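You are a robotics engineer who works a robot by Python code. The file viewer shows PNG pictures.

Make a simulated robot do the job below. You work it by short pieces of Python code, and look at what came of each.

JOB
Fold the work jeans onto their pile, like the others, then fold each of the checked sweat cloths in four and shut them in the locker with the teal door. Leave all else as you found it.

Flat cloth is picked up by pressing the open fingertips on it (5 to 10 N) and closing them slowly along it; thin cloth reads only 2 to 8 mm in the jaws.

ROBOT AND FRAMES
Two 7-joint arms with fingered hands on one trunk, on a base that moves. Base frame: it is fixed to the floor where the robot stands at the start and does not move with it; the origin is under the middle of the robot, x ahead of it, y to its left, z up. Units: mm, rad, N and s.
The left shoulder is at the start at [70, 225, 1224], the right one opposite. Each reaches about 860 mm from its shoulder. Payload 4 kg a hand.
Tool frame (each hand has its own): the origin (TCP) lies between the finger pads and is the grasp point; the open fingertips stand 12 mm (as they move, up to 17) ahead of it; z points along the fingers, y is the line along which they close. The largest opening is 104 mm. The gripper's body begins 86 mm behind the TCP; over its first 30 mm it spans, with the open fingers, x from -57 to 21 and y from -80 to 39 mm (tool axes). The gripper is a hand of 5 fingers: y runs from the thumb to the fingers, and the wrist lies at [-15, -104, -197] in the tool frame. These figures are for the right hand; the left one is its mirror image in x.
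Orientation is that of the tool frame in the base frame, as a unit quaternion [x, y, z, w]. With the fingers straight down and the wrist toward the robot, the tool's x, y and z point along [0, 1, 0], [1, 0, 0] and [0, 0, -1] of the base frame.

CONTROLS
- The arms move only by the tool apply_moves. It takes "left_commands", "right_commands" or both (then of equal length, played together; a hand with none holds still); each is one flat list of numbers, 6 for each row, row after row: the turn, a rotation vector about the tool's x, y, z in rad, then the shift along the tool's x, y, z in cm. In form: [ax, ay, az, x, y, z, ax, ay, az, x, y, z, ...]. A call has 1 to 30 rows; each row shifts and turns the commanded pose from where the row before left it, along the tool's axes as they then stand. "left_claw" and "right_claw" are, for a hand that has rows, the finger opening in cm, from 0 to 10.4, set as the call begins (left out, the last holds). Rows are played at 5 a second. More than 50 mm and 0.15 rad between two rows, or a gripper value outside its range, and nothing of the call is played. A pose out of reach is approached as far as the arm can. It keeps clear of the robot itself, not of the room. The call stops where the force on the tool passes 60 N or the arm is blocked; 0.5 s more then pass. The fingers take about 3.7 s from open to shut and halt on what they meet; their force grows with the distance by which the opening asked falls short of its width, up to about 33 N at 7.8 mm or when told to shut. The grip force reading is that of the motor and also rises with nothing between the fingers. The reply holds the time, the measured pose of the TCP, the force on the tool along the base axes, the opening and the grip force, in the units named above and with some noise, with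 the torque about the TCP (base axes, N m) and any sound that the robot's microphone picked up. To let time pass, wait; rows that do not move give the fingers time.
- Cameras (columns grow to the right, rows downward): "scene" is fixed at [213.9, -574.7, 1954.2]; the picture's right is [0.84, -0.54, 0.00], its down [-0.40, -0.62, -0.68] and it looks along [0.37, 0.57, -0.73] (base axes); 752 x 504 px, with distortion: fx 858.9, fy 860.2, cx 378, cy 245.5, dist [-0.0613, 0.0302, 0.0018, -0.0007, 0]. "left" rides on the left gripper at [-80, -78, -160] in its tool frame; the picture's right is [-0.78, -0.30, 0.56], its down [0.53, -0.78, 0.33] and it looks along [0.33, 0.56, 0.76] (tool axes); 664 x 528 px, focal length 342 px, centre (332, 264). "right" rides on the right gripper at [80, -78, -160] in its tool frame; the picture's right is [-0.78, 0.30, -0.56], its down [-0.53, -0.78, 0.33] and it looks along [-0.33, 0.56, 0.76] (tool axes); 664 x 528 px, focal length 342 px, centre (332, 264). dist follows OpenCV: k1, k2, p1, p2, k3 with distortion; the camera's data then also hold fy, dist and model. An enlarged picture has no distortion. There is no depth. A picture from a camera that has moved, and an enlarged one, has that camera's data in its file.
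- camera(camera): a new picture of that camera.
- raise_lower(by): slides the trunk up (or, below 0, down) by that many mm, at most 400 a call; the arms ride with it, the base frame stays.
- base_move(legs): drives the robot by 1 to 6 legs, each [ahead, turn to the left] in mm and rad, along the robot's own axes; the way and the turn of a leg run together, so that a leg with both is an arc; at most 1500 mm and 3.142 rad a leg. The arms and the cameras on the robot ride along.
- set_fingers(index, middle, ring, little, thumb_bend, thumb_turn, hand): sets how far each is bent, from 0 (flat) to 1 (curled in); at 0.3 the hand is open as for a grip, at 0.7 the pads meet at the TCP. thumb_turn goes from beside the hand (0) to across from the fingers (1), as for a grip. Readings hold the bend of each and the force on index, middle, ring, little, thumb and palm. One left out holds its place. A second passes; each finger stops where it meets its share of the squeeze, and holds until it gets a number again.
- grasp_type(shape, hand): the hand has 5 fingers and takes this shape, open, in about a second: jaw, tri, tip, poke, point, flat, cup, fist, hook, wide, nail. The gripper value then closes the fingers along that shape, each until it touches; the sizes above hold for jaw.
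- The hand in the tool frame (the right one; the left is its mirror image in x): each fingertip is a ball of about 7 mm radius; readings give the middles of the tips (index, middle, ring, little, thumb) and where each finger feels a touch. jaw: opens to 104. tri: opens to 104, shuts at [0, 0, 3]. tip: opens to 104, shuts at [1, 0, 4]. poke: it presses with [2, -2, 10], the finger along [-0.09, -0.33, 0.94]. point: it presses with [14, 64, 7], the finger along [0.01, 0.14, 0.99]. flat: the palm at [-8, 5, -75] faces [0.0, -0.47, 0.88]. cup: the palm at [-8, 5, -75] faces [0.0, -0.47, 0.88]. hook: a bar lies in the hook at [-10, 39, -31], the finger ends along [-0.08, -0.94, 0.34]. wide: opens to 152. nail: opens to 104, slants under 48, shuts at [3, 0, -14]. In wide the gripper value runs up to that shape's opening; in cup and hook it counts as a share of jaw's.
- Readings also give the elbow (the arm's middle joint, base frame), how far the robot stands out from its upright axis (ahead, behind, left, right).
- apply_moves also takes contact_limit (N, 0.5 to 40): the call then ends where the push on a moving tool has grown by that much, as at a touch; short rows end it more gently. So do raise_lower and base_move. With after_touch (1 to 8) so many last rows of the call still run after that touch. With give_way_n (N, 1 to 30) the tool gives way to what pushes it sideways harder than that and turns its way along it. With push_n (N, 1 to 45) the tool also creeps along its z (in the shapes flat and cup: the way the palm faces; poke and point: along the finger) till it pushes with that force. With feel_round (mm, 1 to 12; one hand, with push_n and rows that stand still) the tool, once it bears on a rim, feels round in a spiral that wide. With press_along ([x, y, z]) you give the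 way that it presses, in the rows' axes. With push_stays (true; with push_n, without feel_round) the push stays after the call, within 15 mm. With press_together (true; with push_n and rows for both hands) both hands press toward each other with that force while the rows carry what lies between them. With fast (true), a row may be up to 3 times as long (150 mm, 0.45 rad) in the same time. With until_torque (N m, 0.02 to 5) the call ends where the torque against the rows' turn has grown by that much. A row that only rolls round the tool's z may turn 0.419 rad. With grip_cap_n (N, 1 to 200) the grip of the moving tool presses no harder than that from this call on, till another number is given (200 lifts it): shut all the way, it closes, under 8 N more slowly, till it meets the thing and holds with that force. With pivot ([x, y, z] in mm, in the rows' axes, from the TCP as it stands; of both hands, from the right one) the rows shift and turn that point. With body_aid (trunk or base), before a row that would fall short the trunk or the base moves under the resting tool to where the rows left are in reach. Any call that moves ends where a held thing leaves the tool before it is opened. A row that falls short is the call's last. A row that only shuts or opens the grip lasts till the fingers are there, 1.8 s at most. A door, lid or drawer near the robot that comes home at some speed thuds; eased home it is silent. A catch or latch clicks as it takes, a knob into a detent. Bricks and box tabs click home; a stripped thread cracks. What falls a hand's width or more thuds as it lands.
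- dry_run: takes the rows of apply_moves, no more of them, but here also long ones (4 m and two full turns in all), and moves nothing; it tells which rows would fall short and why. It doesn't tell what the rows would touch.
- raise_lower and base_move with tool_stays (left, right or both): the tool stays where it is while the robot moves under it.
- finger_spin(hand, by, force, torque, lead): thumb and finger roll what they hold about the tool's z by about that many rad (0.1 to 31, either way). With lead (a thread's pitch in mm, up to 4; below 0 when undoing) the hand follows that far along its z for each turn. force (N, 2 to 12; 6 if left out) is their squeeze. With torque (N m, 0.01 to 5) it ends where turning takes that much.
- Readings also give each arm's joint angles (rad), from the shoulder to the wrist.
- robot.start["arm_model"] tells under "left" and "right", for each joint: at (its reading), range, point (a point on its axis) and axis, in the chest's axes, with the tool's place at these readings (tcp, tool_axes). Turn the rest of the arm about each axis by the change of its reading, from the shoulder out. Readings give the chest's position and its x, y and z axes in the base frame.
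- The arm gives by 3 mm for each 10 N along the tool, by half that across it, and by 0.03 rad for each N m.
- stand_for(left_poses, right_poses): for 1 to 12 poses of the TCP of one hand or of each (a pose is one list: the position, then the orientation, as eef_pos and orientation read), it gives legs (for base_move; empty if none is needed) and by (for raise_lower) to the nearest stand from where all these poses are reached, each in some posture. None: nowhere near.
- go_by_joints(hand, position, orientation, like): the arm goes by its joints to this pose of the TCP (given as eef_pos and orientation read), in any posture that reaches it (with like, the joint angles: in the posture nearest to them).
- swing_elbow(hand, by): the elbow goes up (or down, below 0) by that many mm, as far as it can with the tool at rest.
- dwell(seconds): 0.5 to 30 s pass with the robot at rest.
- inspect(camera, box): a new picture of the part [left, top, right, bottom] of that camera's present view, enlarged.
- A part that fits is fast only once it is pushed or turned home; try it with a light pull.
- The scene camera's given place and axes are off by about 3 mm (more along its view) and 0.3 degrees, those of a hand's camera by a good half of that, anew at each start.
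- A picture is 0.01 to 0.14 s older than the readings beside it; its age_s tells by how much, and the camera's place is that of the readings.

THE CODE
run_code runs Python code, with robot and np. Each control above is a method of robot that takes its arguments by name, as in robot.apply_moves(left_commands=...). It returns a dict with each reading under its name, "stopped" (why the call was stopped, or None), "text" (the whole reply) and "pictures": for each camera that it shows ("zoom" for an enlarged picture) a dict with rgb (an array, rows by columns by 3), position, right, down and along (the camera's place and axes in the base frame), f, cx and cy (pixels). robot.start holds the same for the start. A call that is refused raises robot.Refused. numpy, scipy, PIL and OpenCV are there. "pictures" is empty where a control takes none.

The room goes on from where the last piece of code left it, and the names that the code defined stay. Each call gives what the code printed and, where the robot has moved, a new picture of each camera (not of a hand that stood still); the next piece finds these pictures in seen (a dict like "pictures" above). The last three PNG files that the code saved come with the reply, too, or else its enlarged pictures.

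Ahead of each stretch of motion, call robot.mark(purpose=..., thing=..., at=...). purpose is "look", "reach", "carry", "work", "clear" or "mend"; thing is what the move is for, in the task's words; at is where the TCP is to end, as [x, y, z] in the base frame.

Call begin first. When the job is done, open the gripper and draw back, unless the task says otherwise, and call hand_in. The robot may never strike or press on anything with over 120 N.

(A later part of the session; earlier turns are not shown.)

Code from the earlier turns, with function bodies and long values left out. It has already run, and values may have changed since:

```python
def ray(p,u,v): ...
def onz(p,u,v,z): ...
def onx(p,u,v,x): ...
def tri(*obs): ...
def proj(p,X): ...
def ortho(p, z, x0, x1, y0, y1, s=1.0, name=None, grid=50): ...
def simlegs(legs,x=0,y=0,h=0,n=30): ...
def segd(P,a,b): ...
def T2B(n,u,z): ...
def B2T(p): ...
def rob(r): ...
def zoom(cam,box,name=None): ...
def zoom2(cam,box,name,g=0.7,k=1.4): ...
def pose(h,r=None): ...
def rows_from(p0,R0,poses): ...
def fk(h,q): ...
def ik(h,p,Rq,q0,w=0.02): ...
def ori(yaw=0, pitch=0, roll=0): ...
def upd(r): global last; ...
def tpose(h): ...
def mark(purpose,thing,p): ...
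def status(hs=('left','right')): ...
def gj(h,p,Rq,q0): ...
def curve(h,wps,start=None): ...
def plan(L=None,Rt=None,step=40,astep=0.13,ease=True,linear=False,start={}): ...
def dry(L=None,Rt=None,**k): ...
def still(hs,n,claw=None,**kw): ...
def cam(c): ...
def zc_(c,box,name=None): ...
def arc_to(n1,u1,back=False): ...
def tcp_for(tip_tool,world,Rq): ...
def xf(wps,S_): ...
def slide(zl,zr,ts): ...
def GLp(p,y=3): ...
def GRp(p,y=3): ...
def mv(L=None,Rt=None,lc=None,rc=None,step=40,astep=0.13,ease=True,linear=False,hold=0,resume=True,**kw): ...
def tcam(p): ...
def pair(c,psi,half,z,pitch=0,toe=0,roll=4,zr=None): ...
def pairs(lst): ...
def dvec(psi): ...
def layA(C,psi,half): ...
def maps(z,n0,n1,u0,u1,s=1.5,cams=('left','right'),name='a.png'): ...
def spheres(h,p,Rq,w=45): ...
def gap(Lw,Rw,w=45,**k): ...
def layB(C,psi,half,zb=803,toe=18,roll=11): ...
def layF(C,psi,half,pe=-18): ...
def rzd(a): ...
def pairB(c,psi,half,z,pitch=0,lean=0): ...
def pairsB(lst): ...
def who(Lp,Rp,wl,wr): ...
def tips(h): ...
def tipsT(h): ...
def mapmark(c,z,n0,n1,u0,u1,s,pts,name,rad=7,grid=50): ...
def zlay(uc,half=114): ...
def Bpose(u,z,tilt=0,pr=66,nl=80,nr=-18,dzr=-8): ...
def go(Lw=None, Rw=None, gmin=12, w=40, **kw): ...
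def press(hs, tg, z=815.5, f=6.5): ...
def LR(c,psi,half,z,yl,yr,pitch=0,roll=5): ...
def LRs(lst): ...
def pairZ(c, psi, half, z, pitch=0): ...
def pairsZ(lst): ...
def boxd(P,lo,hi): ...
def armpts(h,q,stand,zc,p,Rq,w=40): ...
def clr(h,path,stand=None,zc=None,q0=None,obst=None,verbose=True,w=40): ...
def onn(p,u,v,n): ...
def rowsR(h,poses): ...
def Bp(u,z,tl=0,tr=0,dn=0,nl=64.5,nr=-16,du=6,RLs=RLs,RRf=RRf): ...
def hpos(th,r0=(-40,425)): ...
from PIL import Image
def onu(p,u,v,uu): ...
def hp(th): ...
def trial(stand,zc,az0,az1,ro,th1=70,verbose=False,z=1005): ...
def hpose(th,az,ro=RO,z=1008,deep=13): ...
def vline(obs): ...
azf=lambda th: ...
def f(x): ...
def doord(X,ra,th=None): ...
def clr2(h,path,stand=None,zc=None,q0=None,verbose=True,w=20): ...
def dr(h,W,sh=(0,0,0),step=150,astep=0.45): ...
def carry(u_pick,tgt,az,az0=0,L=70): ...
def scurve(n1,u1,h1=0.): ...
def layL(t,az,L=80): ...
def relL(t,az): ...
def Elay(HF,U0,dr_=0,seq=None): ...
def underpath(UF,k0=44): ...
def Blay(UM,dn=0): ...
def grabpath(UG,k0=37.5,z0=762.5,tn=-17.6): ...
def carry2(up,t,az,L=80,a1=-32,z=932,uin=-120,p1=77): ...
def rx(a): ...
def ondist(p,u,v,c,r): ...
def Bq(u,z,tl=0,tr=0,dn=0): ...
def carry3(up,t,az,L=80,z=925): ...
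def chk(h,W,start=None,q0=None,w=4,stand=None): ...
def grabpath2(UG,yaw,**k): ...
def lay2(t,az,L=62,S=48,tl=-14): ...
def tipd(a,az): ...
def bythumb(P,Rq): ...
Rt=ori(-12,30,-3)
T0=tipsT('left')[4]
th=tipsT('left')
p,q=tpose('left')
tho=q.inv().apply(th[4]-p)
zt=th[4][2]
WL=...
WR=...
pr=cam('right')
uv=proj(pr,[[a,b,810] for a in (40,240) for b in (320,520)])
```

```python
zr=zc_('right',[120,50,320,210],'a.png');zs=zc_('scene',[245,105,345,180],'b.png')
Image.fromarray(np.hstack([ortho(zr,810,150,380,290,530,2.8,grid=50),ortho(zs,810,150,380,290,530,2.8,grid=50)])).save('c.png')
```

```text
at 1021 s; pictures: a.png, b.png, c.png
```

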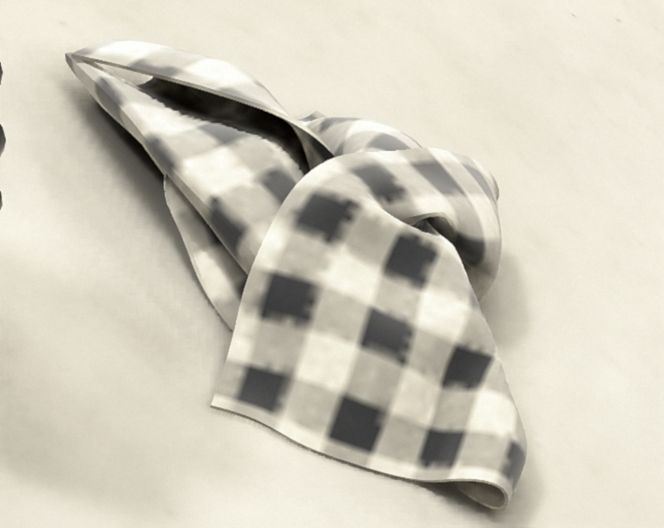

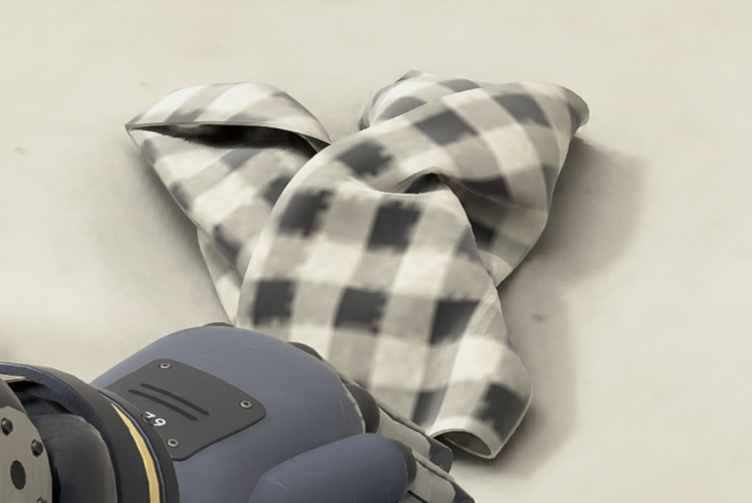

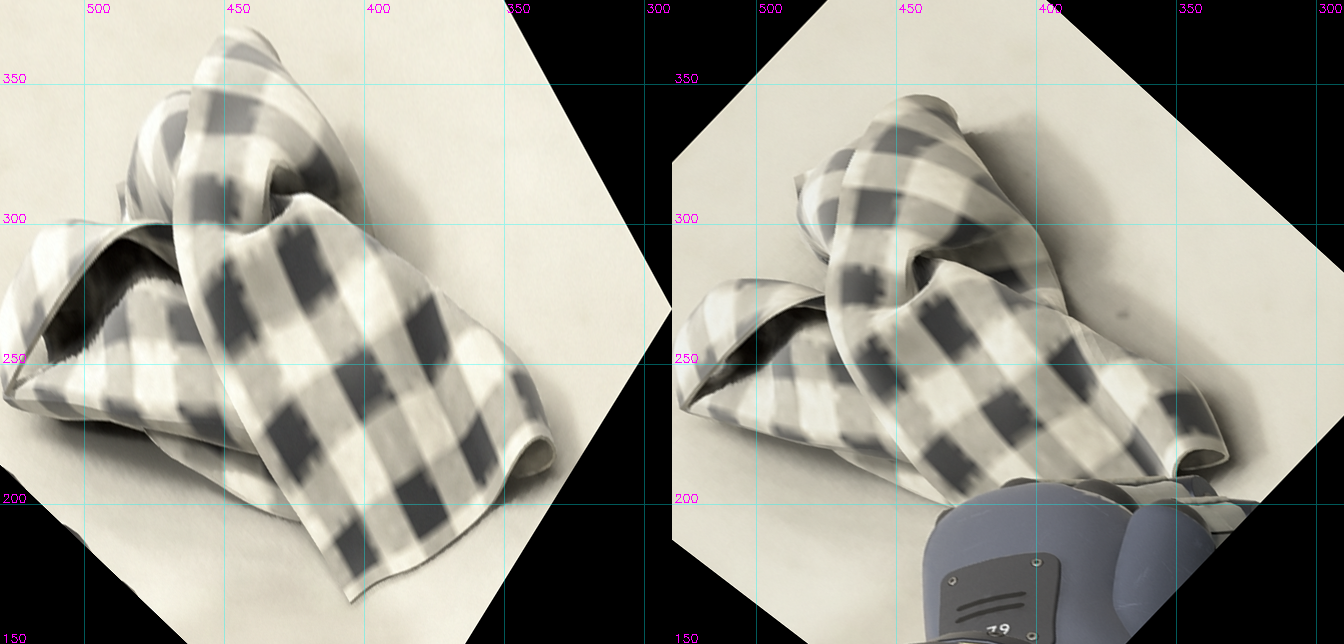

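```python
C=onz(zr,212,406,803.5);E1=onz(zr,380,473,803.5);print(C.round(),E1.round())
for nm,a,b in (('sq10',(288,297),(272,303)),('sq11',(388,332),(360,310)),('sq12',(468,368),(452,320)),('roll',(505,490),(497,445)),('tipL',(68,55),(127,127))):
    print(nm,tri((zr,*a),(zs,*b)))
e=(E1-C)[:2];e/=np.linalg.norm(e);inn=np.array([-e[1],e[0]]);yw=np.degrees(np.arctan2(e[1],e[0]));PB=C[:2]+36*e+16*inn;print(yw,PB)
RB=ori(yw+5,1,-4)
WL=[((92,464,850),ori(-58,26,-3)),((150,420,875),ori(-56,12,-4)),((PB[0]-4,PB[1]+3,850),RB),((*PB,832),RB)]
o=plan(WL+[((*PB,813),RB)],None,step=40);q,out=clr2('left',o['left'][1],w=40)
print(robot.dry_run(left_commands=o['left'][0])['text'][:600])
```

```text
[171. 408. 804.] [198. 365. 804.]
sq10 (array([204.5, 416.5, 824.6]), [0.6, 0.6])
sq11 (array([217.6, 390.5, 830.3]), [0.6, 0.6])
sq12 (array([235.5, 369.6, 828.1]), [0.1, 0.1])
roll (array([222.1, 335. , 810.8]), [1.2, 1.2])
tipL (array([231.2, 522.1, 814.7]), [0.9, 0.9])
-58.288288156544 [203.79503541 385.70205481]
[ 89. 465. 844.] 0.0 0.0 [ 1.82  0.81 -2.47  1.61  0.74  0.43  0.85] elb [-187.  763. 1169.] wall 449 floor 453 door 789 table 16
[107. 453. 863.] 0.0 0.0 [ 1.93  0.69 -2.54  1.58  0.61  0.38  1.13] elb [-169.  733. 1202.] wall 431 floor 443 door 789 table 38
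[134. 432. 873.] 0.0 0.0 [ 1.95  0.55 -2.54  1.46  0.38  0.38  1.48] elb [-147.  695. 1217.] wall 406 floor 423 door 789 table 51
[163. 411. 873.] 0.0 0.0 [ 1.93  0.4  -2.54  1.29  0.16  0.44  1.82] elb [-125.  651. 1218.] wall 382 floor 400 door 789 table 54
[191. 394. 860.] 0.0 0.0 [ 1.85  0.26 -2.54  1.07  0.01  0.54  2.05] elb [-106.  607. 1199.] wall 361 floor 375 door 789 table 43
[204. 386. 831.] 0.0 0.0 [ 1.76  0.19 -2.54  0.91 -0.04  0.59  2.11] elb [ -96.  582. 1170.] wall 351 floor 358 door 789 table 15
[204. 386. 813.] 0.0 0.0 [ 1.72  0.18 -2.53  0.88 -0.04  0.58  2.09] elb [ -94.  580. 1157.] wall 351 floor 355 door 789 table -2
every row is in reach
left fingertips at the last pose, as now bent (base frame): [[784.0, 583.0, 810.0], [795.0, 596.0, 809.0], [806.0, 608.0, 811.0], [820.0, 619.0, 823.0], [746.0, 626.0, 810.0]]
at 1021 s; pictures: scene
```

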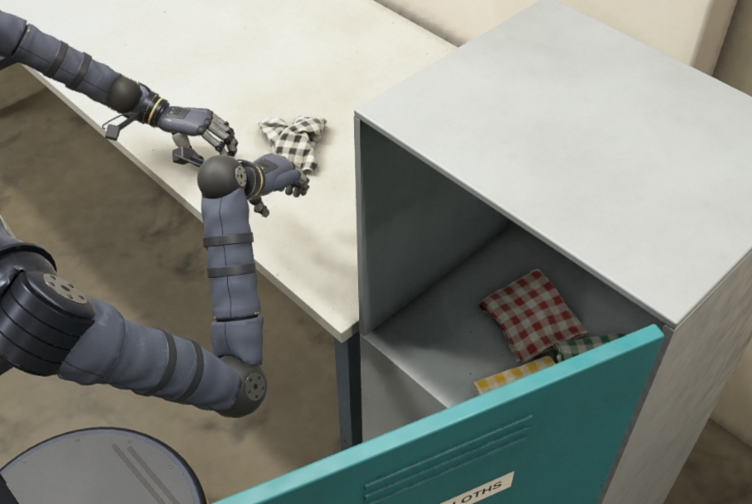

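```python
PB=C[:2]+35*e+14*inn;RB=ori(yw+4,2.5,6)
WL=[((92,464,852),ori(-58,26,-3)),((150,420,878),ori(-56,12,0)),((PB[0]-4,PB[1]+3,856),RB),((*PB,836),RB)]
mark('mend','black sweat cloth',(*PB,813))
r=go(WL,None,lc=40,step=28,w=40);status(['left']);print(tipsT('left').round())
zr=zc_('right',[120,50,320,220],'a.png')
```

```text
t 1023.1 stopped None rob [-4.89821e+02  3.07003e+02 -1.00000e-03] zc 1126.1
  left [201.8 385.2 836.2] y [ 0.58 -0.81  0.04] z [ 0.11  0.03 -0.99] F [ 0.2 -2.3 -0.8] w 39.6 gf 0.0 [0.0, 0.0, 0.1, 0.0, 0.0, 0.0] q [ 1.84  0.23 -2.52  1.15 -0.29  0.33  2.23] elb [-100.  594. 1197.]
[[214. 360. 832.]
 [227. 370. 834.]
 [240. 378. 839.]
 [252. 385. 854.]
 [186. 408. 832.]]
at 1023 s; pictures: scene, left, a.png
```

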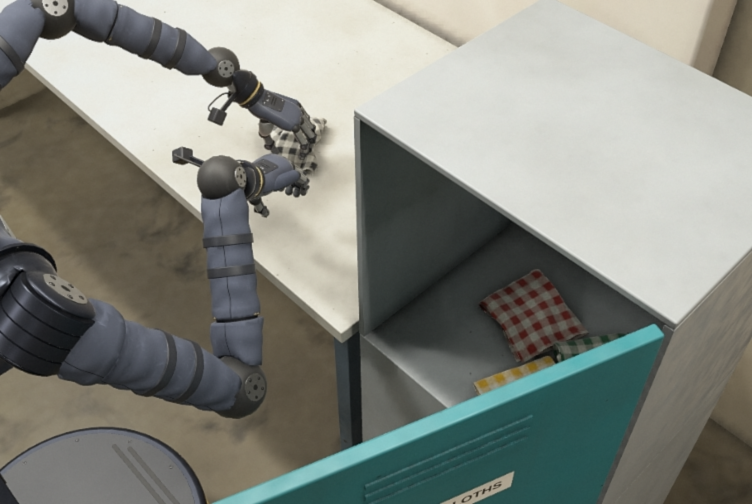

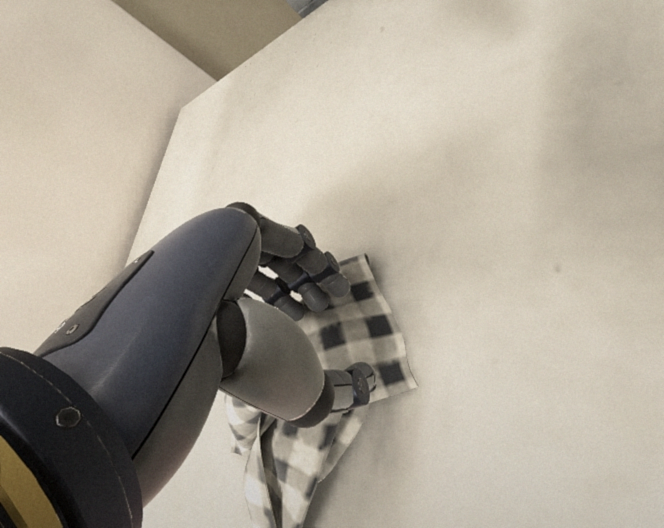

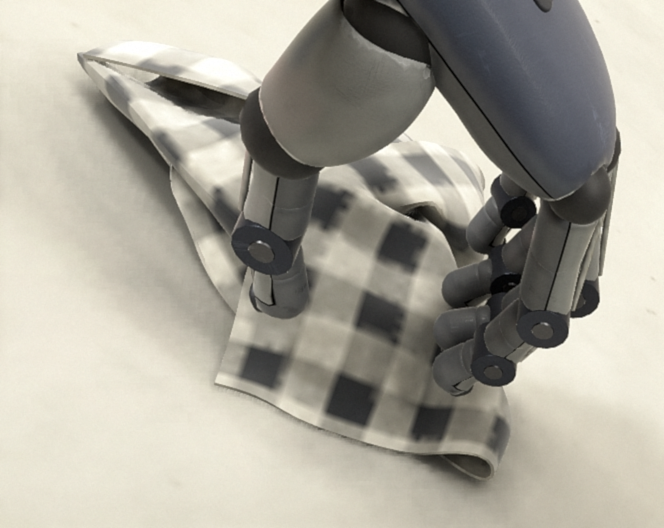

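```python
PB2=PB+1.5*e-1*inn
r=press(['left'],{'left':(PB2,RB)},z=815,f=6.5);status(['left']);print(tipsT('left').round(1))
zr=zc_('right',[120,50,320,220],'b.png')
r=still(['left'],9,claw=0,push_n=6.5);status(['left'])
mark('carry','black sweat cloth',(180,385,880))
r=go([((PB2[0]-4,PB2[1],840),RB),((PB2[0]-22,PB2[1],880),RB)],None,step=18,w=2);status(['left'])
zr=zc_('right',[60,0,340,220],'a.png')
```

```text
t 1025.1 stopped None rob [-4.89919e+02  3.07022e+02 -1.00000e-03] zc 1126.2
  left [201.4 383.2 813.8] y [ 0.58 -0.81  0.04] z [ 0.11  0.02 -0.99] F [ 0.2 -1.6  6.1] w 40.1 gf 0.1 [0.0, 0.0, 0.0, 0.0, 0.4, 0.0] q [ 1.77  0.24 -2.47  1.11 -0.36  0.32  2.26] elb [ -97.  596. 1175.]
[[213.3 357.9 810.2]
 [226.4 367.7 811.8]
 [239.6 376.6 816.9]
 [251.5 383.5 831.4]
 [185.1 406.  809.5]]
t 1029.1 stopped None rob [-4.89821e+02  3.07003e+02 -1.00000e-03] zc 1126.1
  left [202.5 382.7 813.1] y [ 0.58 -0.81  0.05] z [ 0.11  0.03 -0.99] F [ 1.4 -0.7  6.9] w 0.0 gf 33.2 [0.1, 0.1, 0.1, 0.0, 0.0, 0.0] q [ 1.77  0.24 -2.47  1.11 -0.36  0.32  2.26] elb [ -97.  596. 1174.]
t 1030.5 stopped None rob [-4.89821e+02  3.07003e+02 -1.00000e-03] zc 1126.2
  left [179.  384.7 874.6] y [ 0.59 -0.81  0.04] z [ 0.11  0.02 -0.99] F [ 1.7 -0.9 -0.8] w 0.0 gf 33.0 [0.0, 0.0, 0.0, 0.0, 0.0, 0.0] q [ 1.96  0.29 -2.52  1.31 -0.42  0.31  2.39] elb [-115.  611. 1233.]
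at 1031 s; pictures: scene, left, b.png, a.png
```

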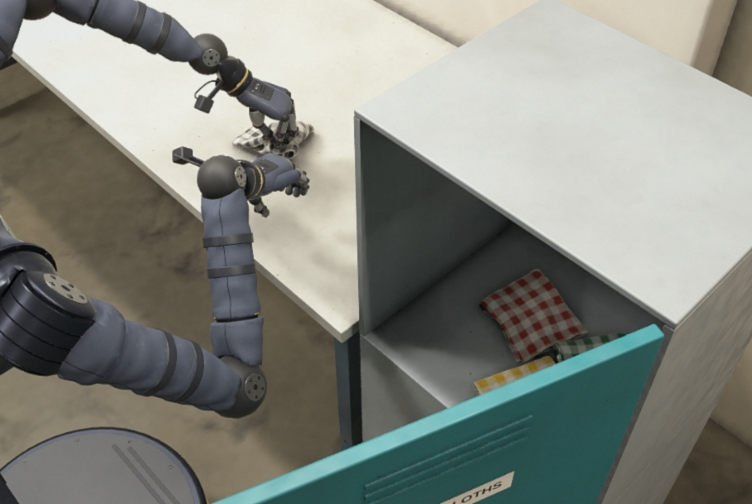

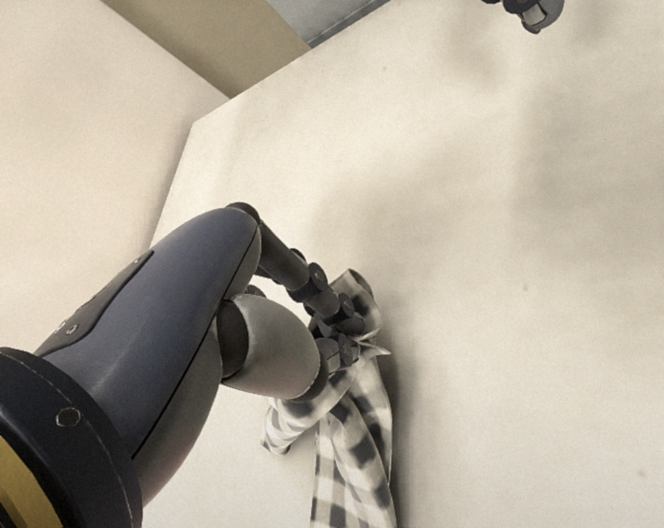

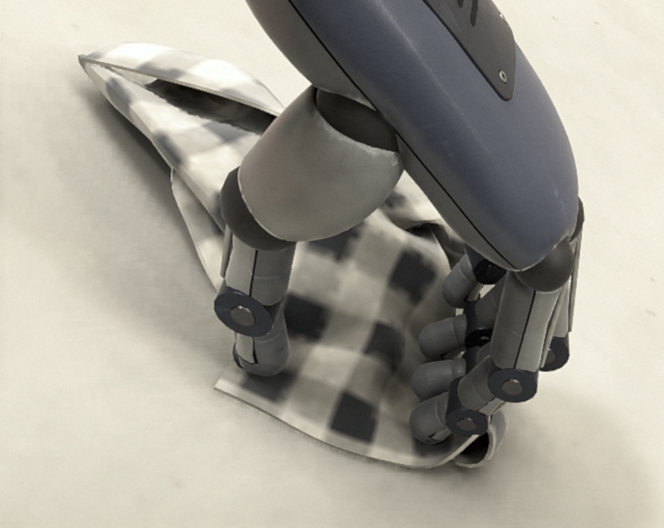

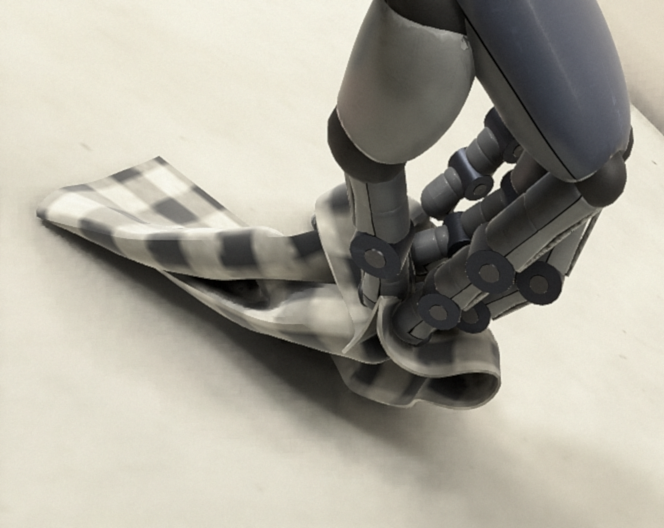

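```python
zl=zc_('left',[240,250,460,528],'b.png');zs=zc_('scene',[225,100,325,175],'c.png');zr2=zc_('right',[170,90,290,190],'a.png')
```

```text
at 1031 s; pictures: b.png, c.png, a.png
```

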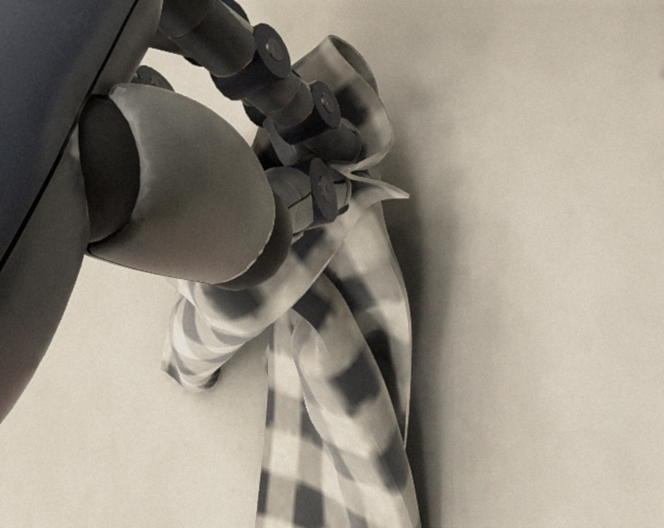

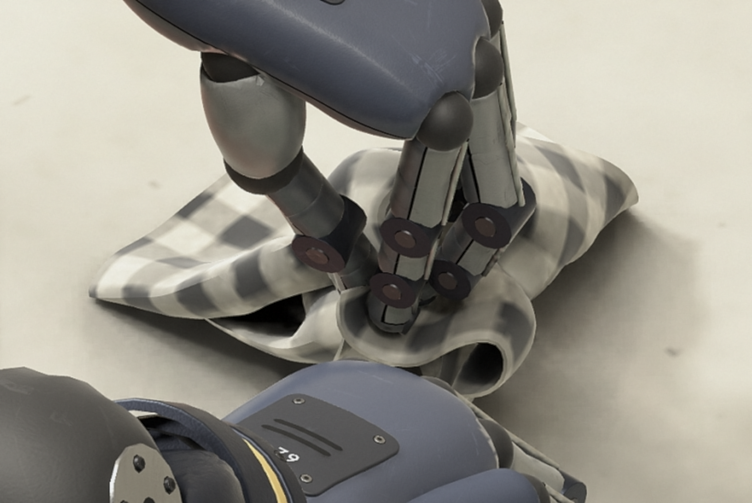

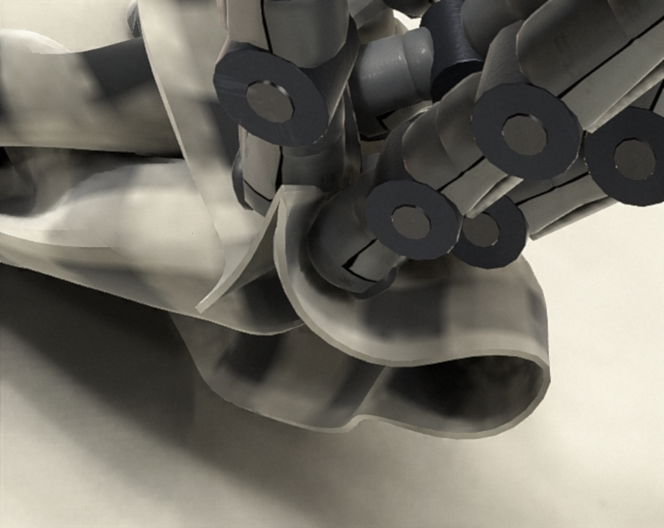

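```python
WL=[((155,378,960),ori(-54,8,0)),((135,360,1080),ori(-52,16,-4))]
chk('left',WL+[((125,340,1190),ori(-50,25,-4))],w=2)
mark('carry','black sweat cloth',(125,340,1190))
r=go(WL,None,step=34,w=2);status(['left'])
zs=zc_('scene',[180,0,380,200],'a.png')
```

```text
err 0.0 jlim 0.07 wall 331.0 floor 377.0 door 786.0 table 71.0
t 1032.9 stopped None rob [-4.89821e+02  3.07003e+02 -1.00000e-03] zc 1126.2
  left [ 135.2  359.7 1079.9] y [ 0.59 -0.76  0.27] z [ 0.11 -0.26 -0.96] F [ 0.2 -0.9  0. ] w 0.0 gf 32.4 [0.0, 0.1, 0.0, 0.0, 0.1, 0.0] q [ 2.3   0.48 -2.38  1.5  -0.27  0.47  2.47] elb [-185.  670. 1315.]
at 1033 s; pictures: scene, left, a.png
```

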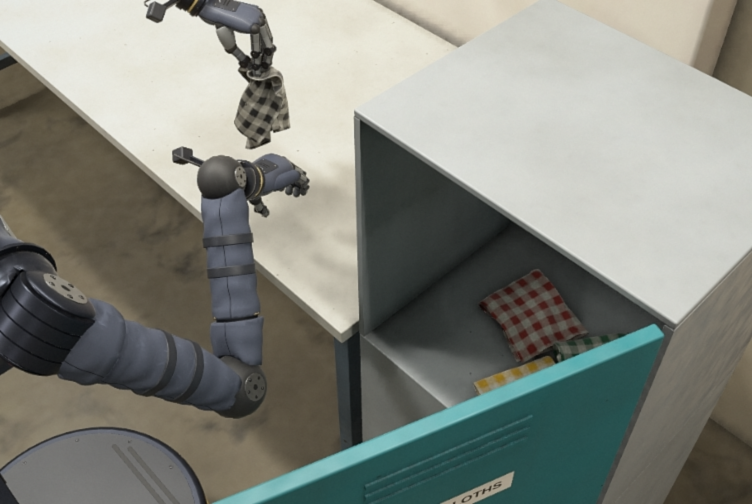

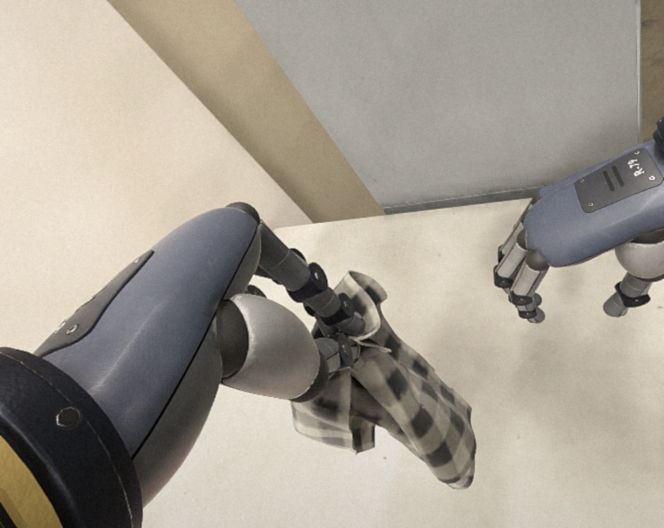

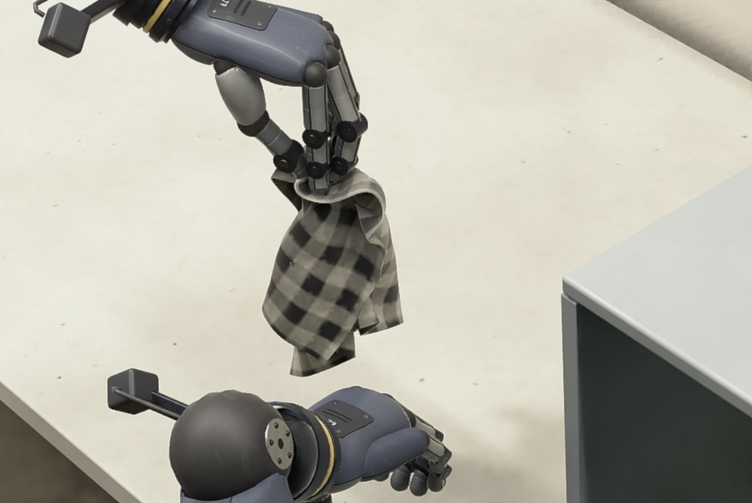

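```python
pr=cam('right');Image.fromarray(pr['rgb']).save('a.png')
zs=zc_('scene',[210,55,330,160],'b.png');zl=zc_('left',[280,260,500,500],'c.png')
```

```text
at 1035 s; pictures: a.png, b.png, c.png
```

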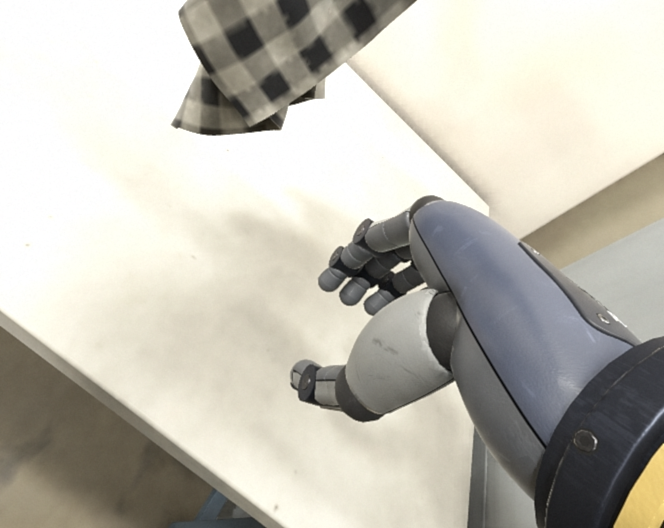

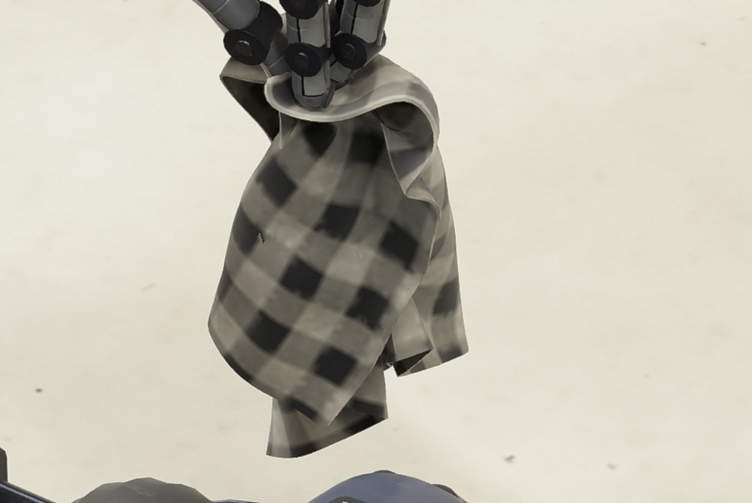

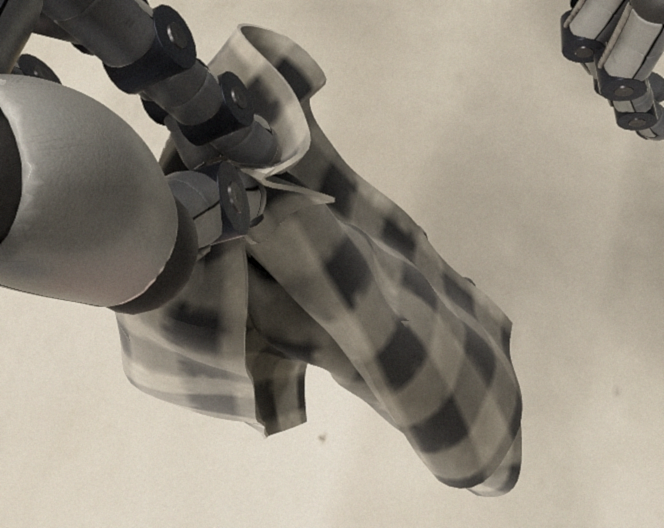

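```python
zr=zc_('right',[160,0,360,150],'a.png')
def rp(a,b): return ((a-160)/200*664,b/200*664+ (528-150/200*664)/2)
for nm,a,b in (('C1',(250,125),(328,425)),('low',(172,126),(267,456)),('low2',(281,130),(387,417)),('back',(324,98),(467,351)),('leftbulge',(180,12),(209,325))):
    print(nm,tri((pr,*a),(zs,*b)))
```

```text
C1 (array([117.9, 352.8, 930.9]), [0.3, 0.3])
low (array([117.9, 398.9, 887. ]), [0.1, 0.1])
low2 (array([136.9, 340.4, 931.8]), [0.0, 0.0])
back (array([172.9, 335.1, 950.4]), [2.8, 2.8])
leftbulge (array([102.5, 402.9, 960.7]), [1.3, 1.3])
at 1035 s; pictures: a.png
```

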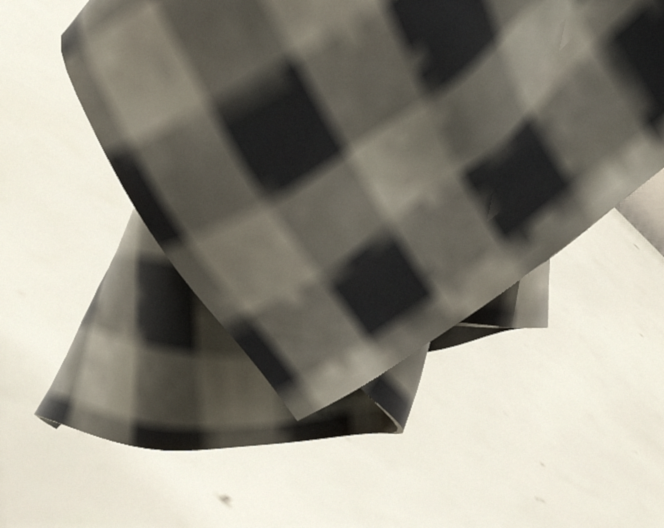

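```python
z1=zc_('right',[165,55,275,143],'a.png');z2=zc_('scene',[235,118,295,158],'b.png');z3=zc_('left',[400,400,510,500],'c.png')
```

```text
at 1035 s; pictures: a.png, b.png, c.png
```

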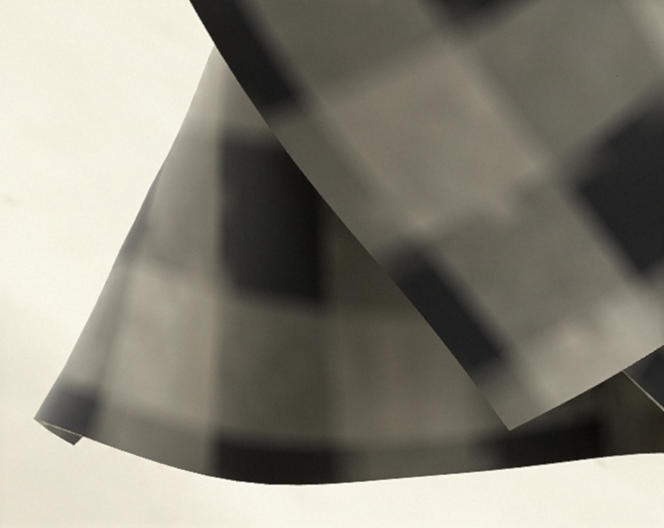

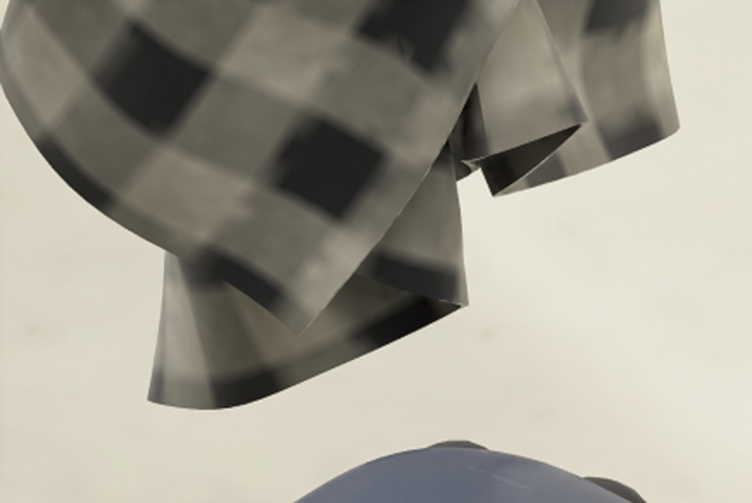

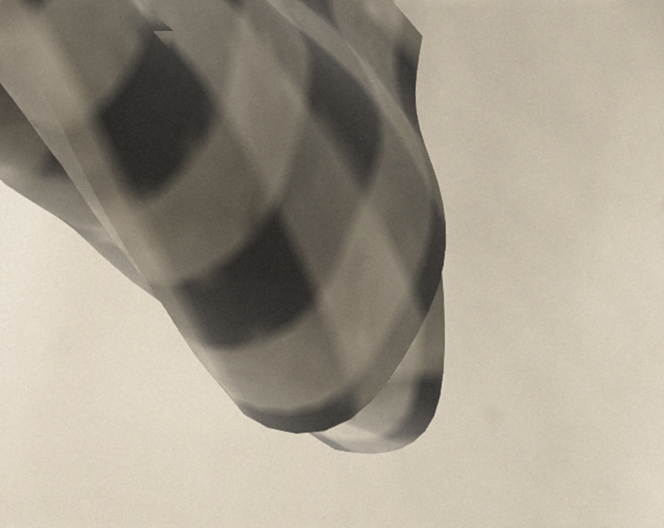

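```python
print('tip',tri((z1,75,443),(z3,310,433)))
print('low',tri((z1,36,418),(z2,149,400)))
print('cam',z1['position'].round(),z3['position'].round())
# bottom edge by epipolar matching between the right and scene views
def match(pa,A,pb,B):
    B=np.array(B,float);t=np.linspace(0,len(B)-1,200);Bs=np.stack([np.interp(t,range(len(B)),B[:,k]) for k in (0,1)],1)
    for a in A:
        res=[tri((pa,*a),(pb,*b)) for b in Bs];i=int(np.argmin([r[1][0] for r in res]));print(a,Bs[i].round(),res[i])
match(z1,[(120,450),(212,475),(330,484),(460,471),(600,458)],z2,[(149,400),(180,408),(215,409),(250,402),(300,380),(380,343),(467,303)])
for a in ((310,433),(340,447),(380,453),(420,442),(442,400),(445,330)):
    print(a,onz(z3,*a,888).round())
for a in ((300,432),(240,410),(380,400),(445,240)): print('bulge',a,onz(z3,*a,958).round())
```

```text
tip (array([135.2, 405.2, 873.3]), [0.2, 0.2])
low (array([118.8, 400.6, 886.2]), [0.3, 0.3])
cam [ -67.  283. 1051.] [   7.  414. 1217.]
(120, 450) [173. 406.] (array([114.9, 388.1, 894.7]), [0.0, 0.0])
(212, 475) [207. 409.] (array([113.6, 376.8, 902. ]), [0.0, 0.0])
(330, 484) [176. 407.] (array([ 95.3, 356.5, 926.1]), [0.0, 0.0])
(460, 471) [342. 361.] (array([126. , 358.1, 915.8]), [0.0, 0.0])
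(600, 458) [422. 324.] (array([134.4, 348.4, 924. ]), [0.0, 0.0])
(310, 433) [130. 405. 888.]
(340, 447) [125. 406. 888.]
(380, 453) [119. 404. 888.]
(420, 442) [114. 400. 888.]
(442, 400) [112. 394. 888.]
(445, 330) [113. 384. 888.]
bulge (300, 432) [105. 408. 958.]
bulge (240, 410) [113. 408. 958.]
bulge (380, 400) [ 97. 401. 958.]
bulge (445, 240) [ 93. 381. 958.]
at 1035 s; pictures: none, as the robot has not moved
```

```python
RH=ori(-8,0,86);G=np.array([117,391,908.]);zax=RH.apply([0,0,1]);print(zax)
WR=[((80,262,900),ori(4,6,40)),(G-85*zax-[0,0,6],ori(-6,0,78)),(G-50*zax-[0,0,4],RH)]
o=plan(None,WR+[(G,RH)],step=40);q,out=clr2('right',o['right'][1],w=38)
print(gap([tpose('left')]*4,WR+[(G,RH)],38))
```

```text
[ 0.13883408  0.98785583 -0.06975647]
[ 58. 241. 904.] 0.0 0.0 [ 0.59  0.29 -0.53  2.06  0.34 -1.56  0.54] elb [-228.   -1.  871.] wall 142 floor 191 door 310 table 84
[ 63. 245. 903.] 0.0 0.0 [ 0.56  0.27 -0.47  2.03  0.41 -1.5   0.56] elb [-236.    1.  864.] wall 133 floor 191 door 310 table 83
[ 68. 249. 901.] 0.0 0.0 [ 0.53  0.26 -0.4   2.    0.48 -1.45  0.58] elb [-243.    6.  858.] wall 122 floor 188 door 312 table 82
[ 72. 253. 900.] 0.0 0.0 [ 0.5   0.23 -0.35  1.96  0.54 -1.4   0.6 ] elb [-250.   12.  852.] wall 109 floor 186 door 315 table 80
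[ 77. 259. 900.] 0.0 0.0 [ 0.47  0.21 -0.29  1.93  0.61 -1.35  0.61] elb [-256.   19.  847.] wall 97 floor 180 door 319 table 76
[ 82. 264. 900.] 0.0 0.0 [ 0.44  0.18 -0.25  1.89  0.67 -1.29  0.62] elb [-263.   27.  841.] wall 87 floor 174 door 324 table 72
[ 86. 270. 901.] 0.0 0.0 [ 0.41  0.15 -0.2   1.86  0.72 -1.22  0.63] elb [-273.   37.  834.] wall 80 floor 168 door 328 table 68
[ 91. 276. 903.] 0.0 0.0 [ 0.38  0.11 -0.16  1.84  0.77 -1.15  0.63] elb [-281.   48.  828.] wall 77 floor 161 door 333 table 65
[ 96. 283. 905.] 0.0 0.0 [ 0.35  0.07 -0.13  1.8   0.82 -1.08  0.63] elb [-289.   62.  823.] wall 77 floor 156 door 338 table 63
[100. 293. 907.] 0.0 0.0 [ 0.32  0.02 -0.11  1.77  0.87 -1.01  0.63] elb [-297.   77.  820.] wall 82 floor 149 door 340 table 60
[105. 306. 908.] 0.0 0.0 [ 0.3  -0.04 -0.09  1.73  0.92 -0.94  0.62] elb [-305.   95.  817.] wall 93 floor 146 door 340 table 58
[109. 334. 908.] 0.0 0.0 [ 0.27 -0.12 -0.1   1.67  0.97 -0.82  0.56] elb [-315.  123.  816.] wall 122 floor 154 door 340 table 52
[114. 372. 908.] 0.0 0.0 [ 0.28 -0.19 -0.14  1.61  0.93 -0.75  0.54] elb [-312.  147.  821.] wall 159 floor 184 door 340 table 50
[117. 391. 908.] 0.0 0.0 [ 0.29 -0.23 -0.16  1.58  0.9  -0.73  0.54] elb [-309.  159.  825.] wall 178 floor 201 door 340 table 50
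126
at 1035 s; pictures: none, as the robot has not moved
```

```python
mark('reach','black sweat cloth',tuple(G))
r=go(None,WR,rc=38,step=30,w=38);status(['right']);print(tipsT('right').round())
zr=zc_('right',[180,150,460,430],'a.png');zl=zc_('left',[330,280,600,528],'b.png')
```

```text
t 1037.6 stopped None rob [-4.89821e+02  3.07003e+02 -1.00000e-03] zc 1126.4
  right [110.  341.9 907.3] y [ 0.99 -0.14  0.  ] z [ 0.14  0.99 -0.07] F [ 0.6  1.6 -1.2] w 37.4 gf 0.0 [0.0, 0.0, 0.1, 0.0, 0.1, 0.0] q [ 0.36  0.2  -0.47  1.66  1.03 -0.46  0.88] elb [-288.   21.  829.]
[[136. 343. 914.]
 [136. 342. 896.]
 [137. 336. 880.]
 [137. 322. 865.]
 [ 84. 349. 908.]]
at 1038 s; pictures: scene, right, a.png, b.png
```

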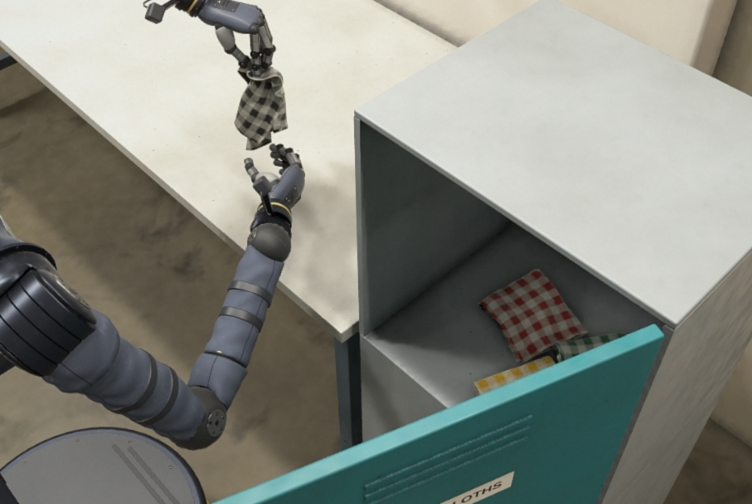

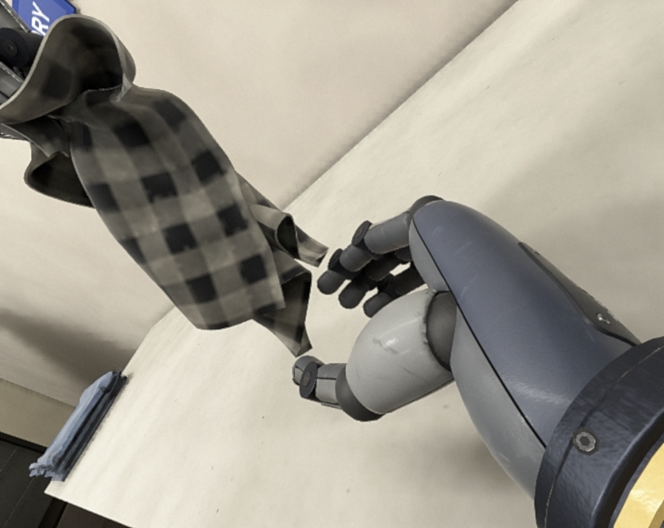

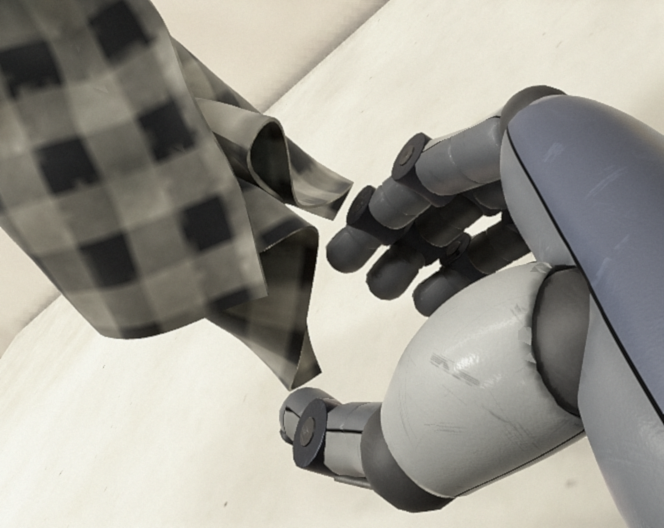

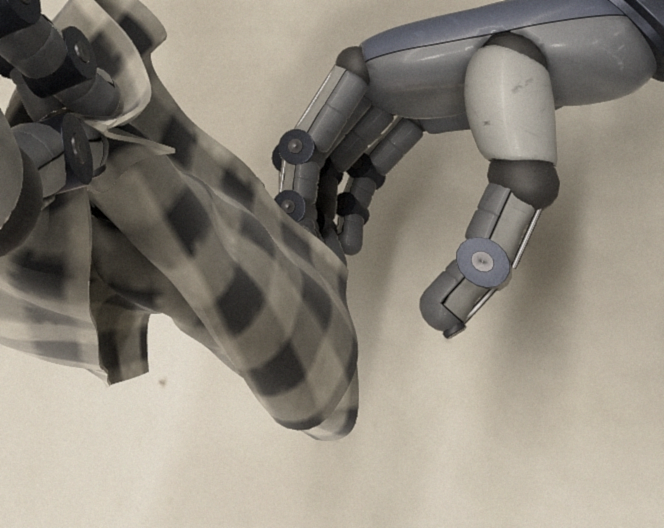

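```python
print(tri((zr,321,373),(zl,303,433)))
r=mv(None,[(G,RH)],step=16);print(tipsT('right').round())
zr=zc_('right',[220,200,440,430],'b.png')
r=still(['right'],8,claw=0);status(['right'])
zr=zc_('right',[180,150,460,430],'a.png')
```

```text
(array([134.7, 405.4, 871.3]), [0.9, 0.9])
[[143. 391. 914.]
 [143. 390. 897.]
 [144. 384. 881.]
 [144. 371. 866.]
 [ 91. 397. 908.]]
t 1043.6 stopped None rob [-4.89821e+02  3.07003e+02 -1.00000e-03] zc 1125.8
  right [117.2 390.5 907.7] y [ 0.99 -0.14  0.01] z [ 0.14  0.99 -0.08] F [ 0.3  1.3 -1.2] w 0.0 gf 32.9 [0.0, 0.1, 0.0, 0.0, 0.1, 0.1] q [ 0.43  0.14 -0.57  1.58  0.86 -0.4   1.04] elb [-267.   45.  834.]
at 1044 s; pictures: scene, right, b.png, a.png
```

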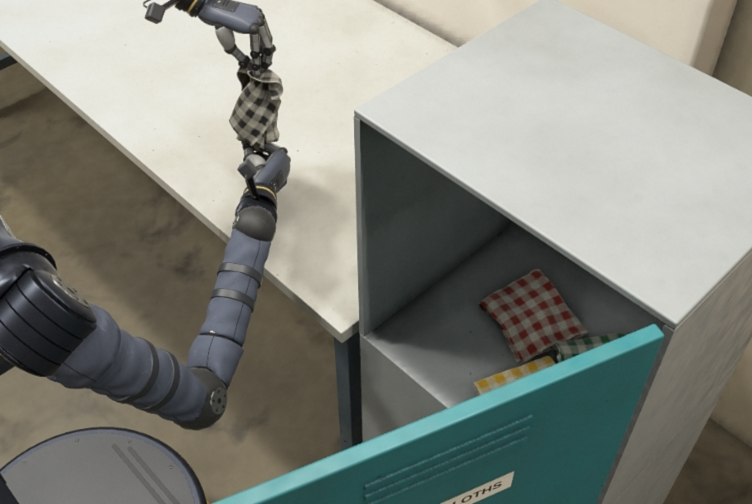

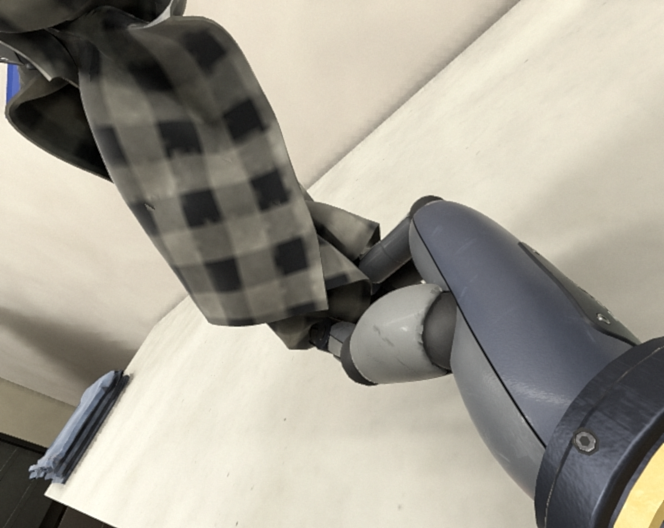

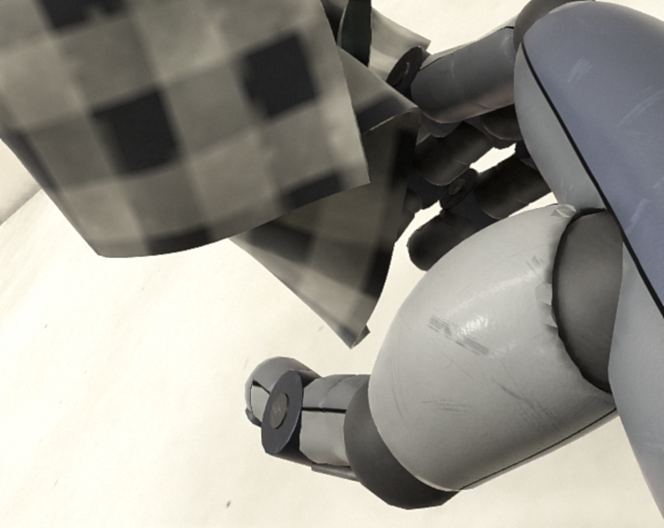

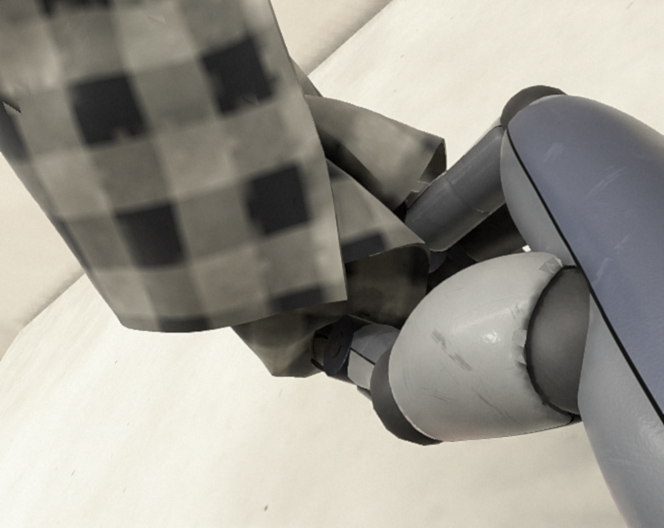

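```python
WL=[((132,385,1075),ori(-52,16,-4)),((128,430,1075),ori(-50,18,-4)),((125,462,1085),ori(-48,20,-4)),((122,470,1095),ori(-46,22,-4))]
WR=[((112,350,925),ori(-6,2,76)),((108,310,985),ori(-3,6,58)),((105,300,1075),ori(0,12,38)),((105,322,1150),ori(3,18,22))]
o=plan(WL,WR,step=25);print([round(np.linalg.norm(a[0]-b[0])) for a,b in zip(o['left'][1],o['right'][1])],gap(WL,WR,2))
chk('left',WL);chk('right',WR+[((105,330,1190),ori(3,20,18))])
mark('work','black sweat cloth',(105,322,1150))
r=go(WL,WR,step=28,w=2);status()
zs=zc_('scene',[150,0,350,200],'a.png')
```

```text
[169, 158, 152, 150, 151, 152, 155, 159, 163, 164, 163, 161, 159] 106
err 0.0 jlim 0.12 wall 355.0 floor 460.0 door 789.0 table 257.0
err 0.01 jlim 0.34 wall 64.0 floor 158.0 door 288.0 table 57.0
t 1047.1 stopped None rob [-4.89821e+02  3.07003e+02 -1.00000e-03] zc 1125.9
  left [ 123.   470.3 1095.6] y [ 0.64 -0.67  0.37] z [ 0.21 -0.31 -0.93] F [ 2.4 -3.2 -2. ] w 0.0 gf 33.3 [0.0, 0.1, 0.1, 0.1, 0.0, 0.0] q [ 2.38  0.82 -2.39  1.65 -0.44  0.45  2.48] elb [-243.  761. 1286.]
  right [ 105.7  321.  1149.5] y [0.95 0.05 0.31] z [ 0.27  0.39 -0.88] F [-0.6  1.7 -2.1] w 0.0 gf 32.9 [0.0, 0.0, 0.0, 0.1, 0.1, 0.0] q [ 1.37  0.28 -0.79  1.79  0.71 -1.58  1.1 ] elb [-101.    2. 1077.]
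at 1047 s; pictures: scene, right, left, a.png
```

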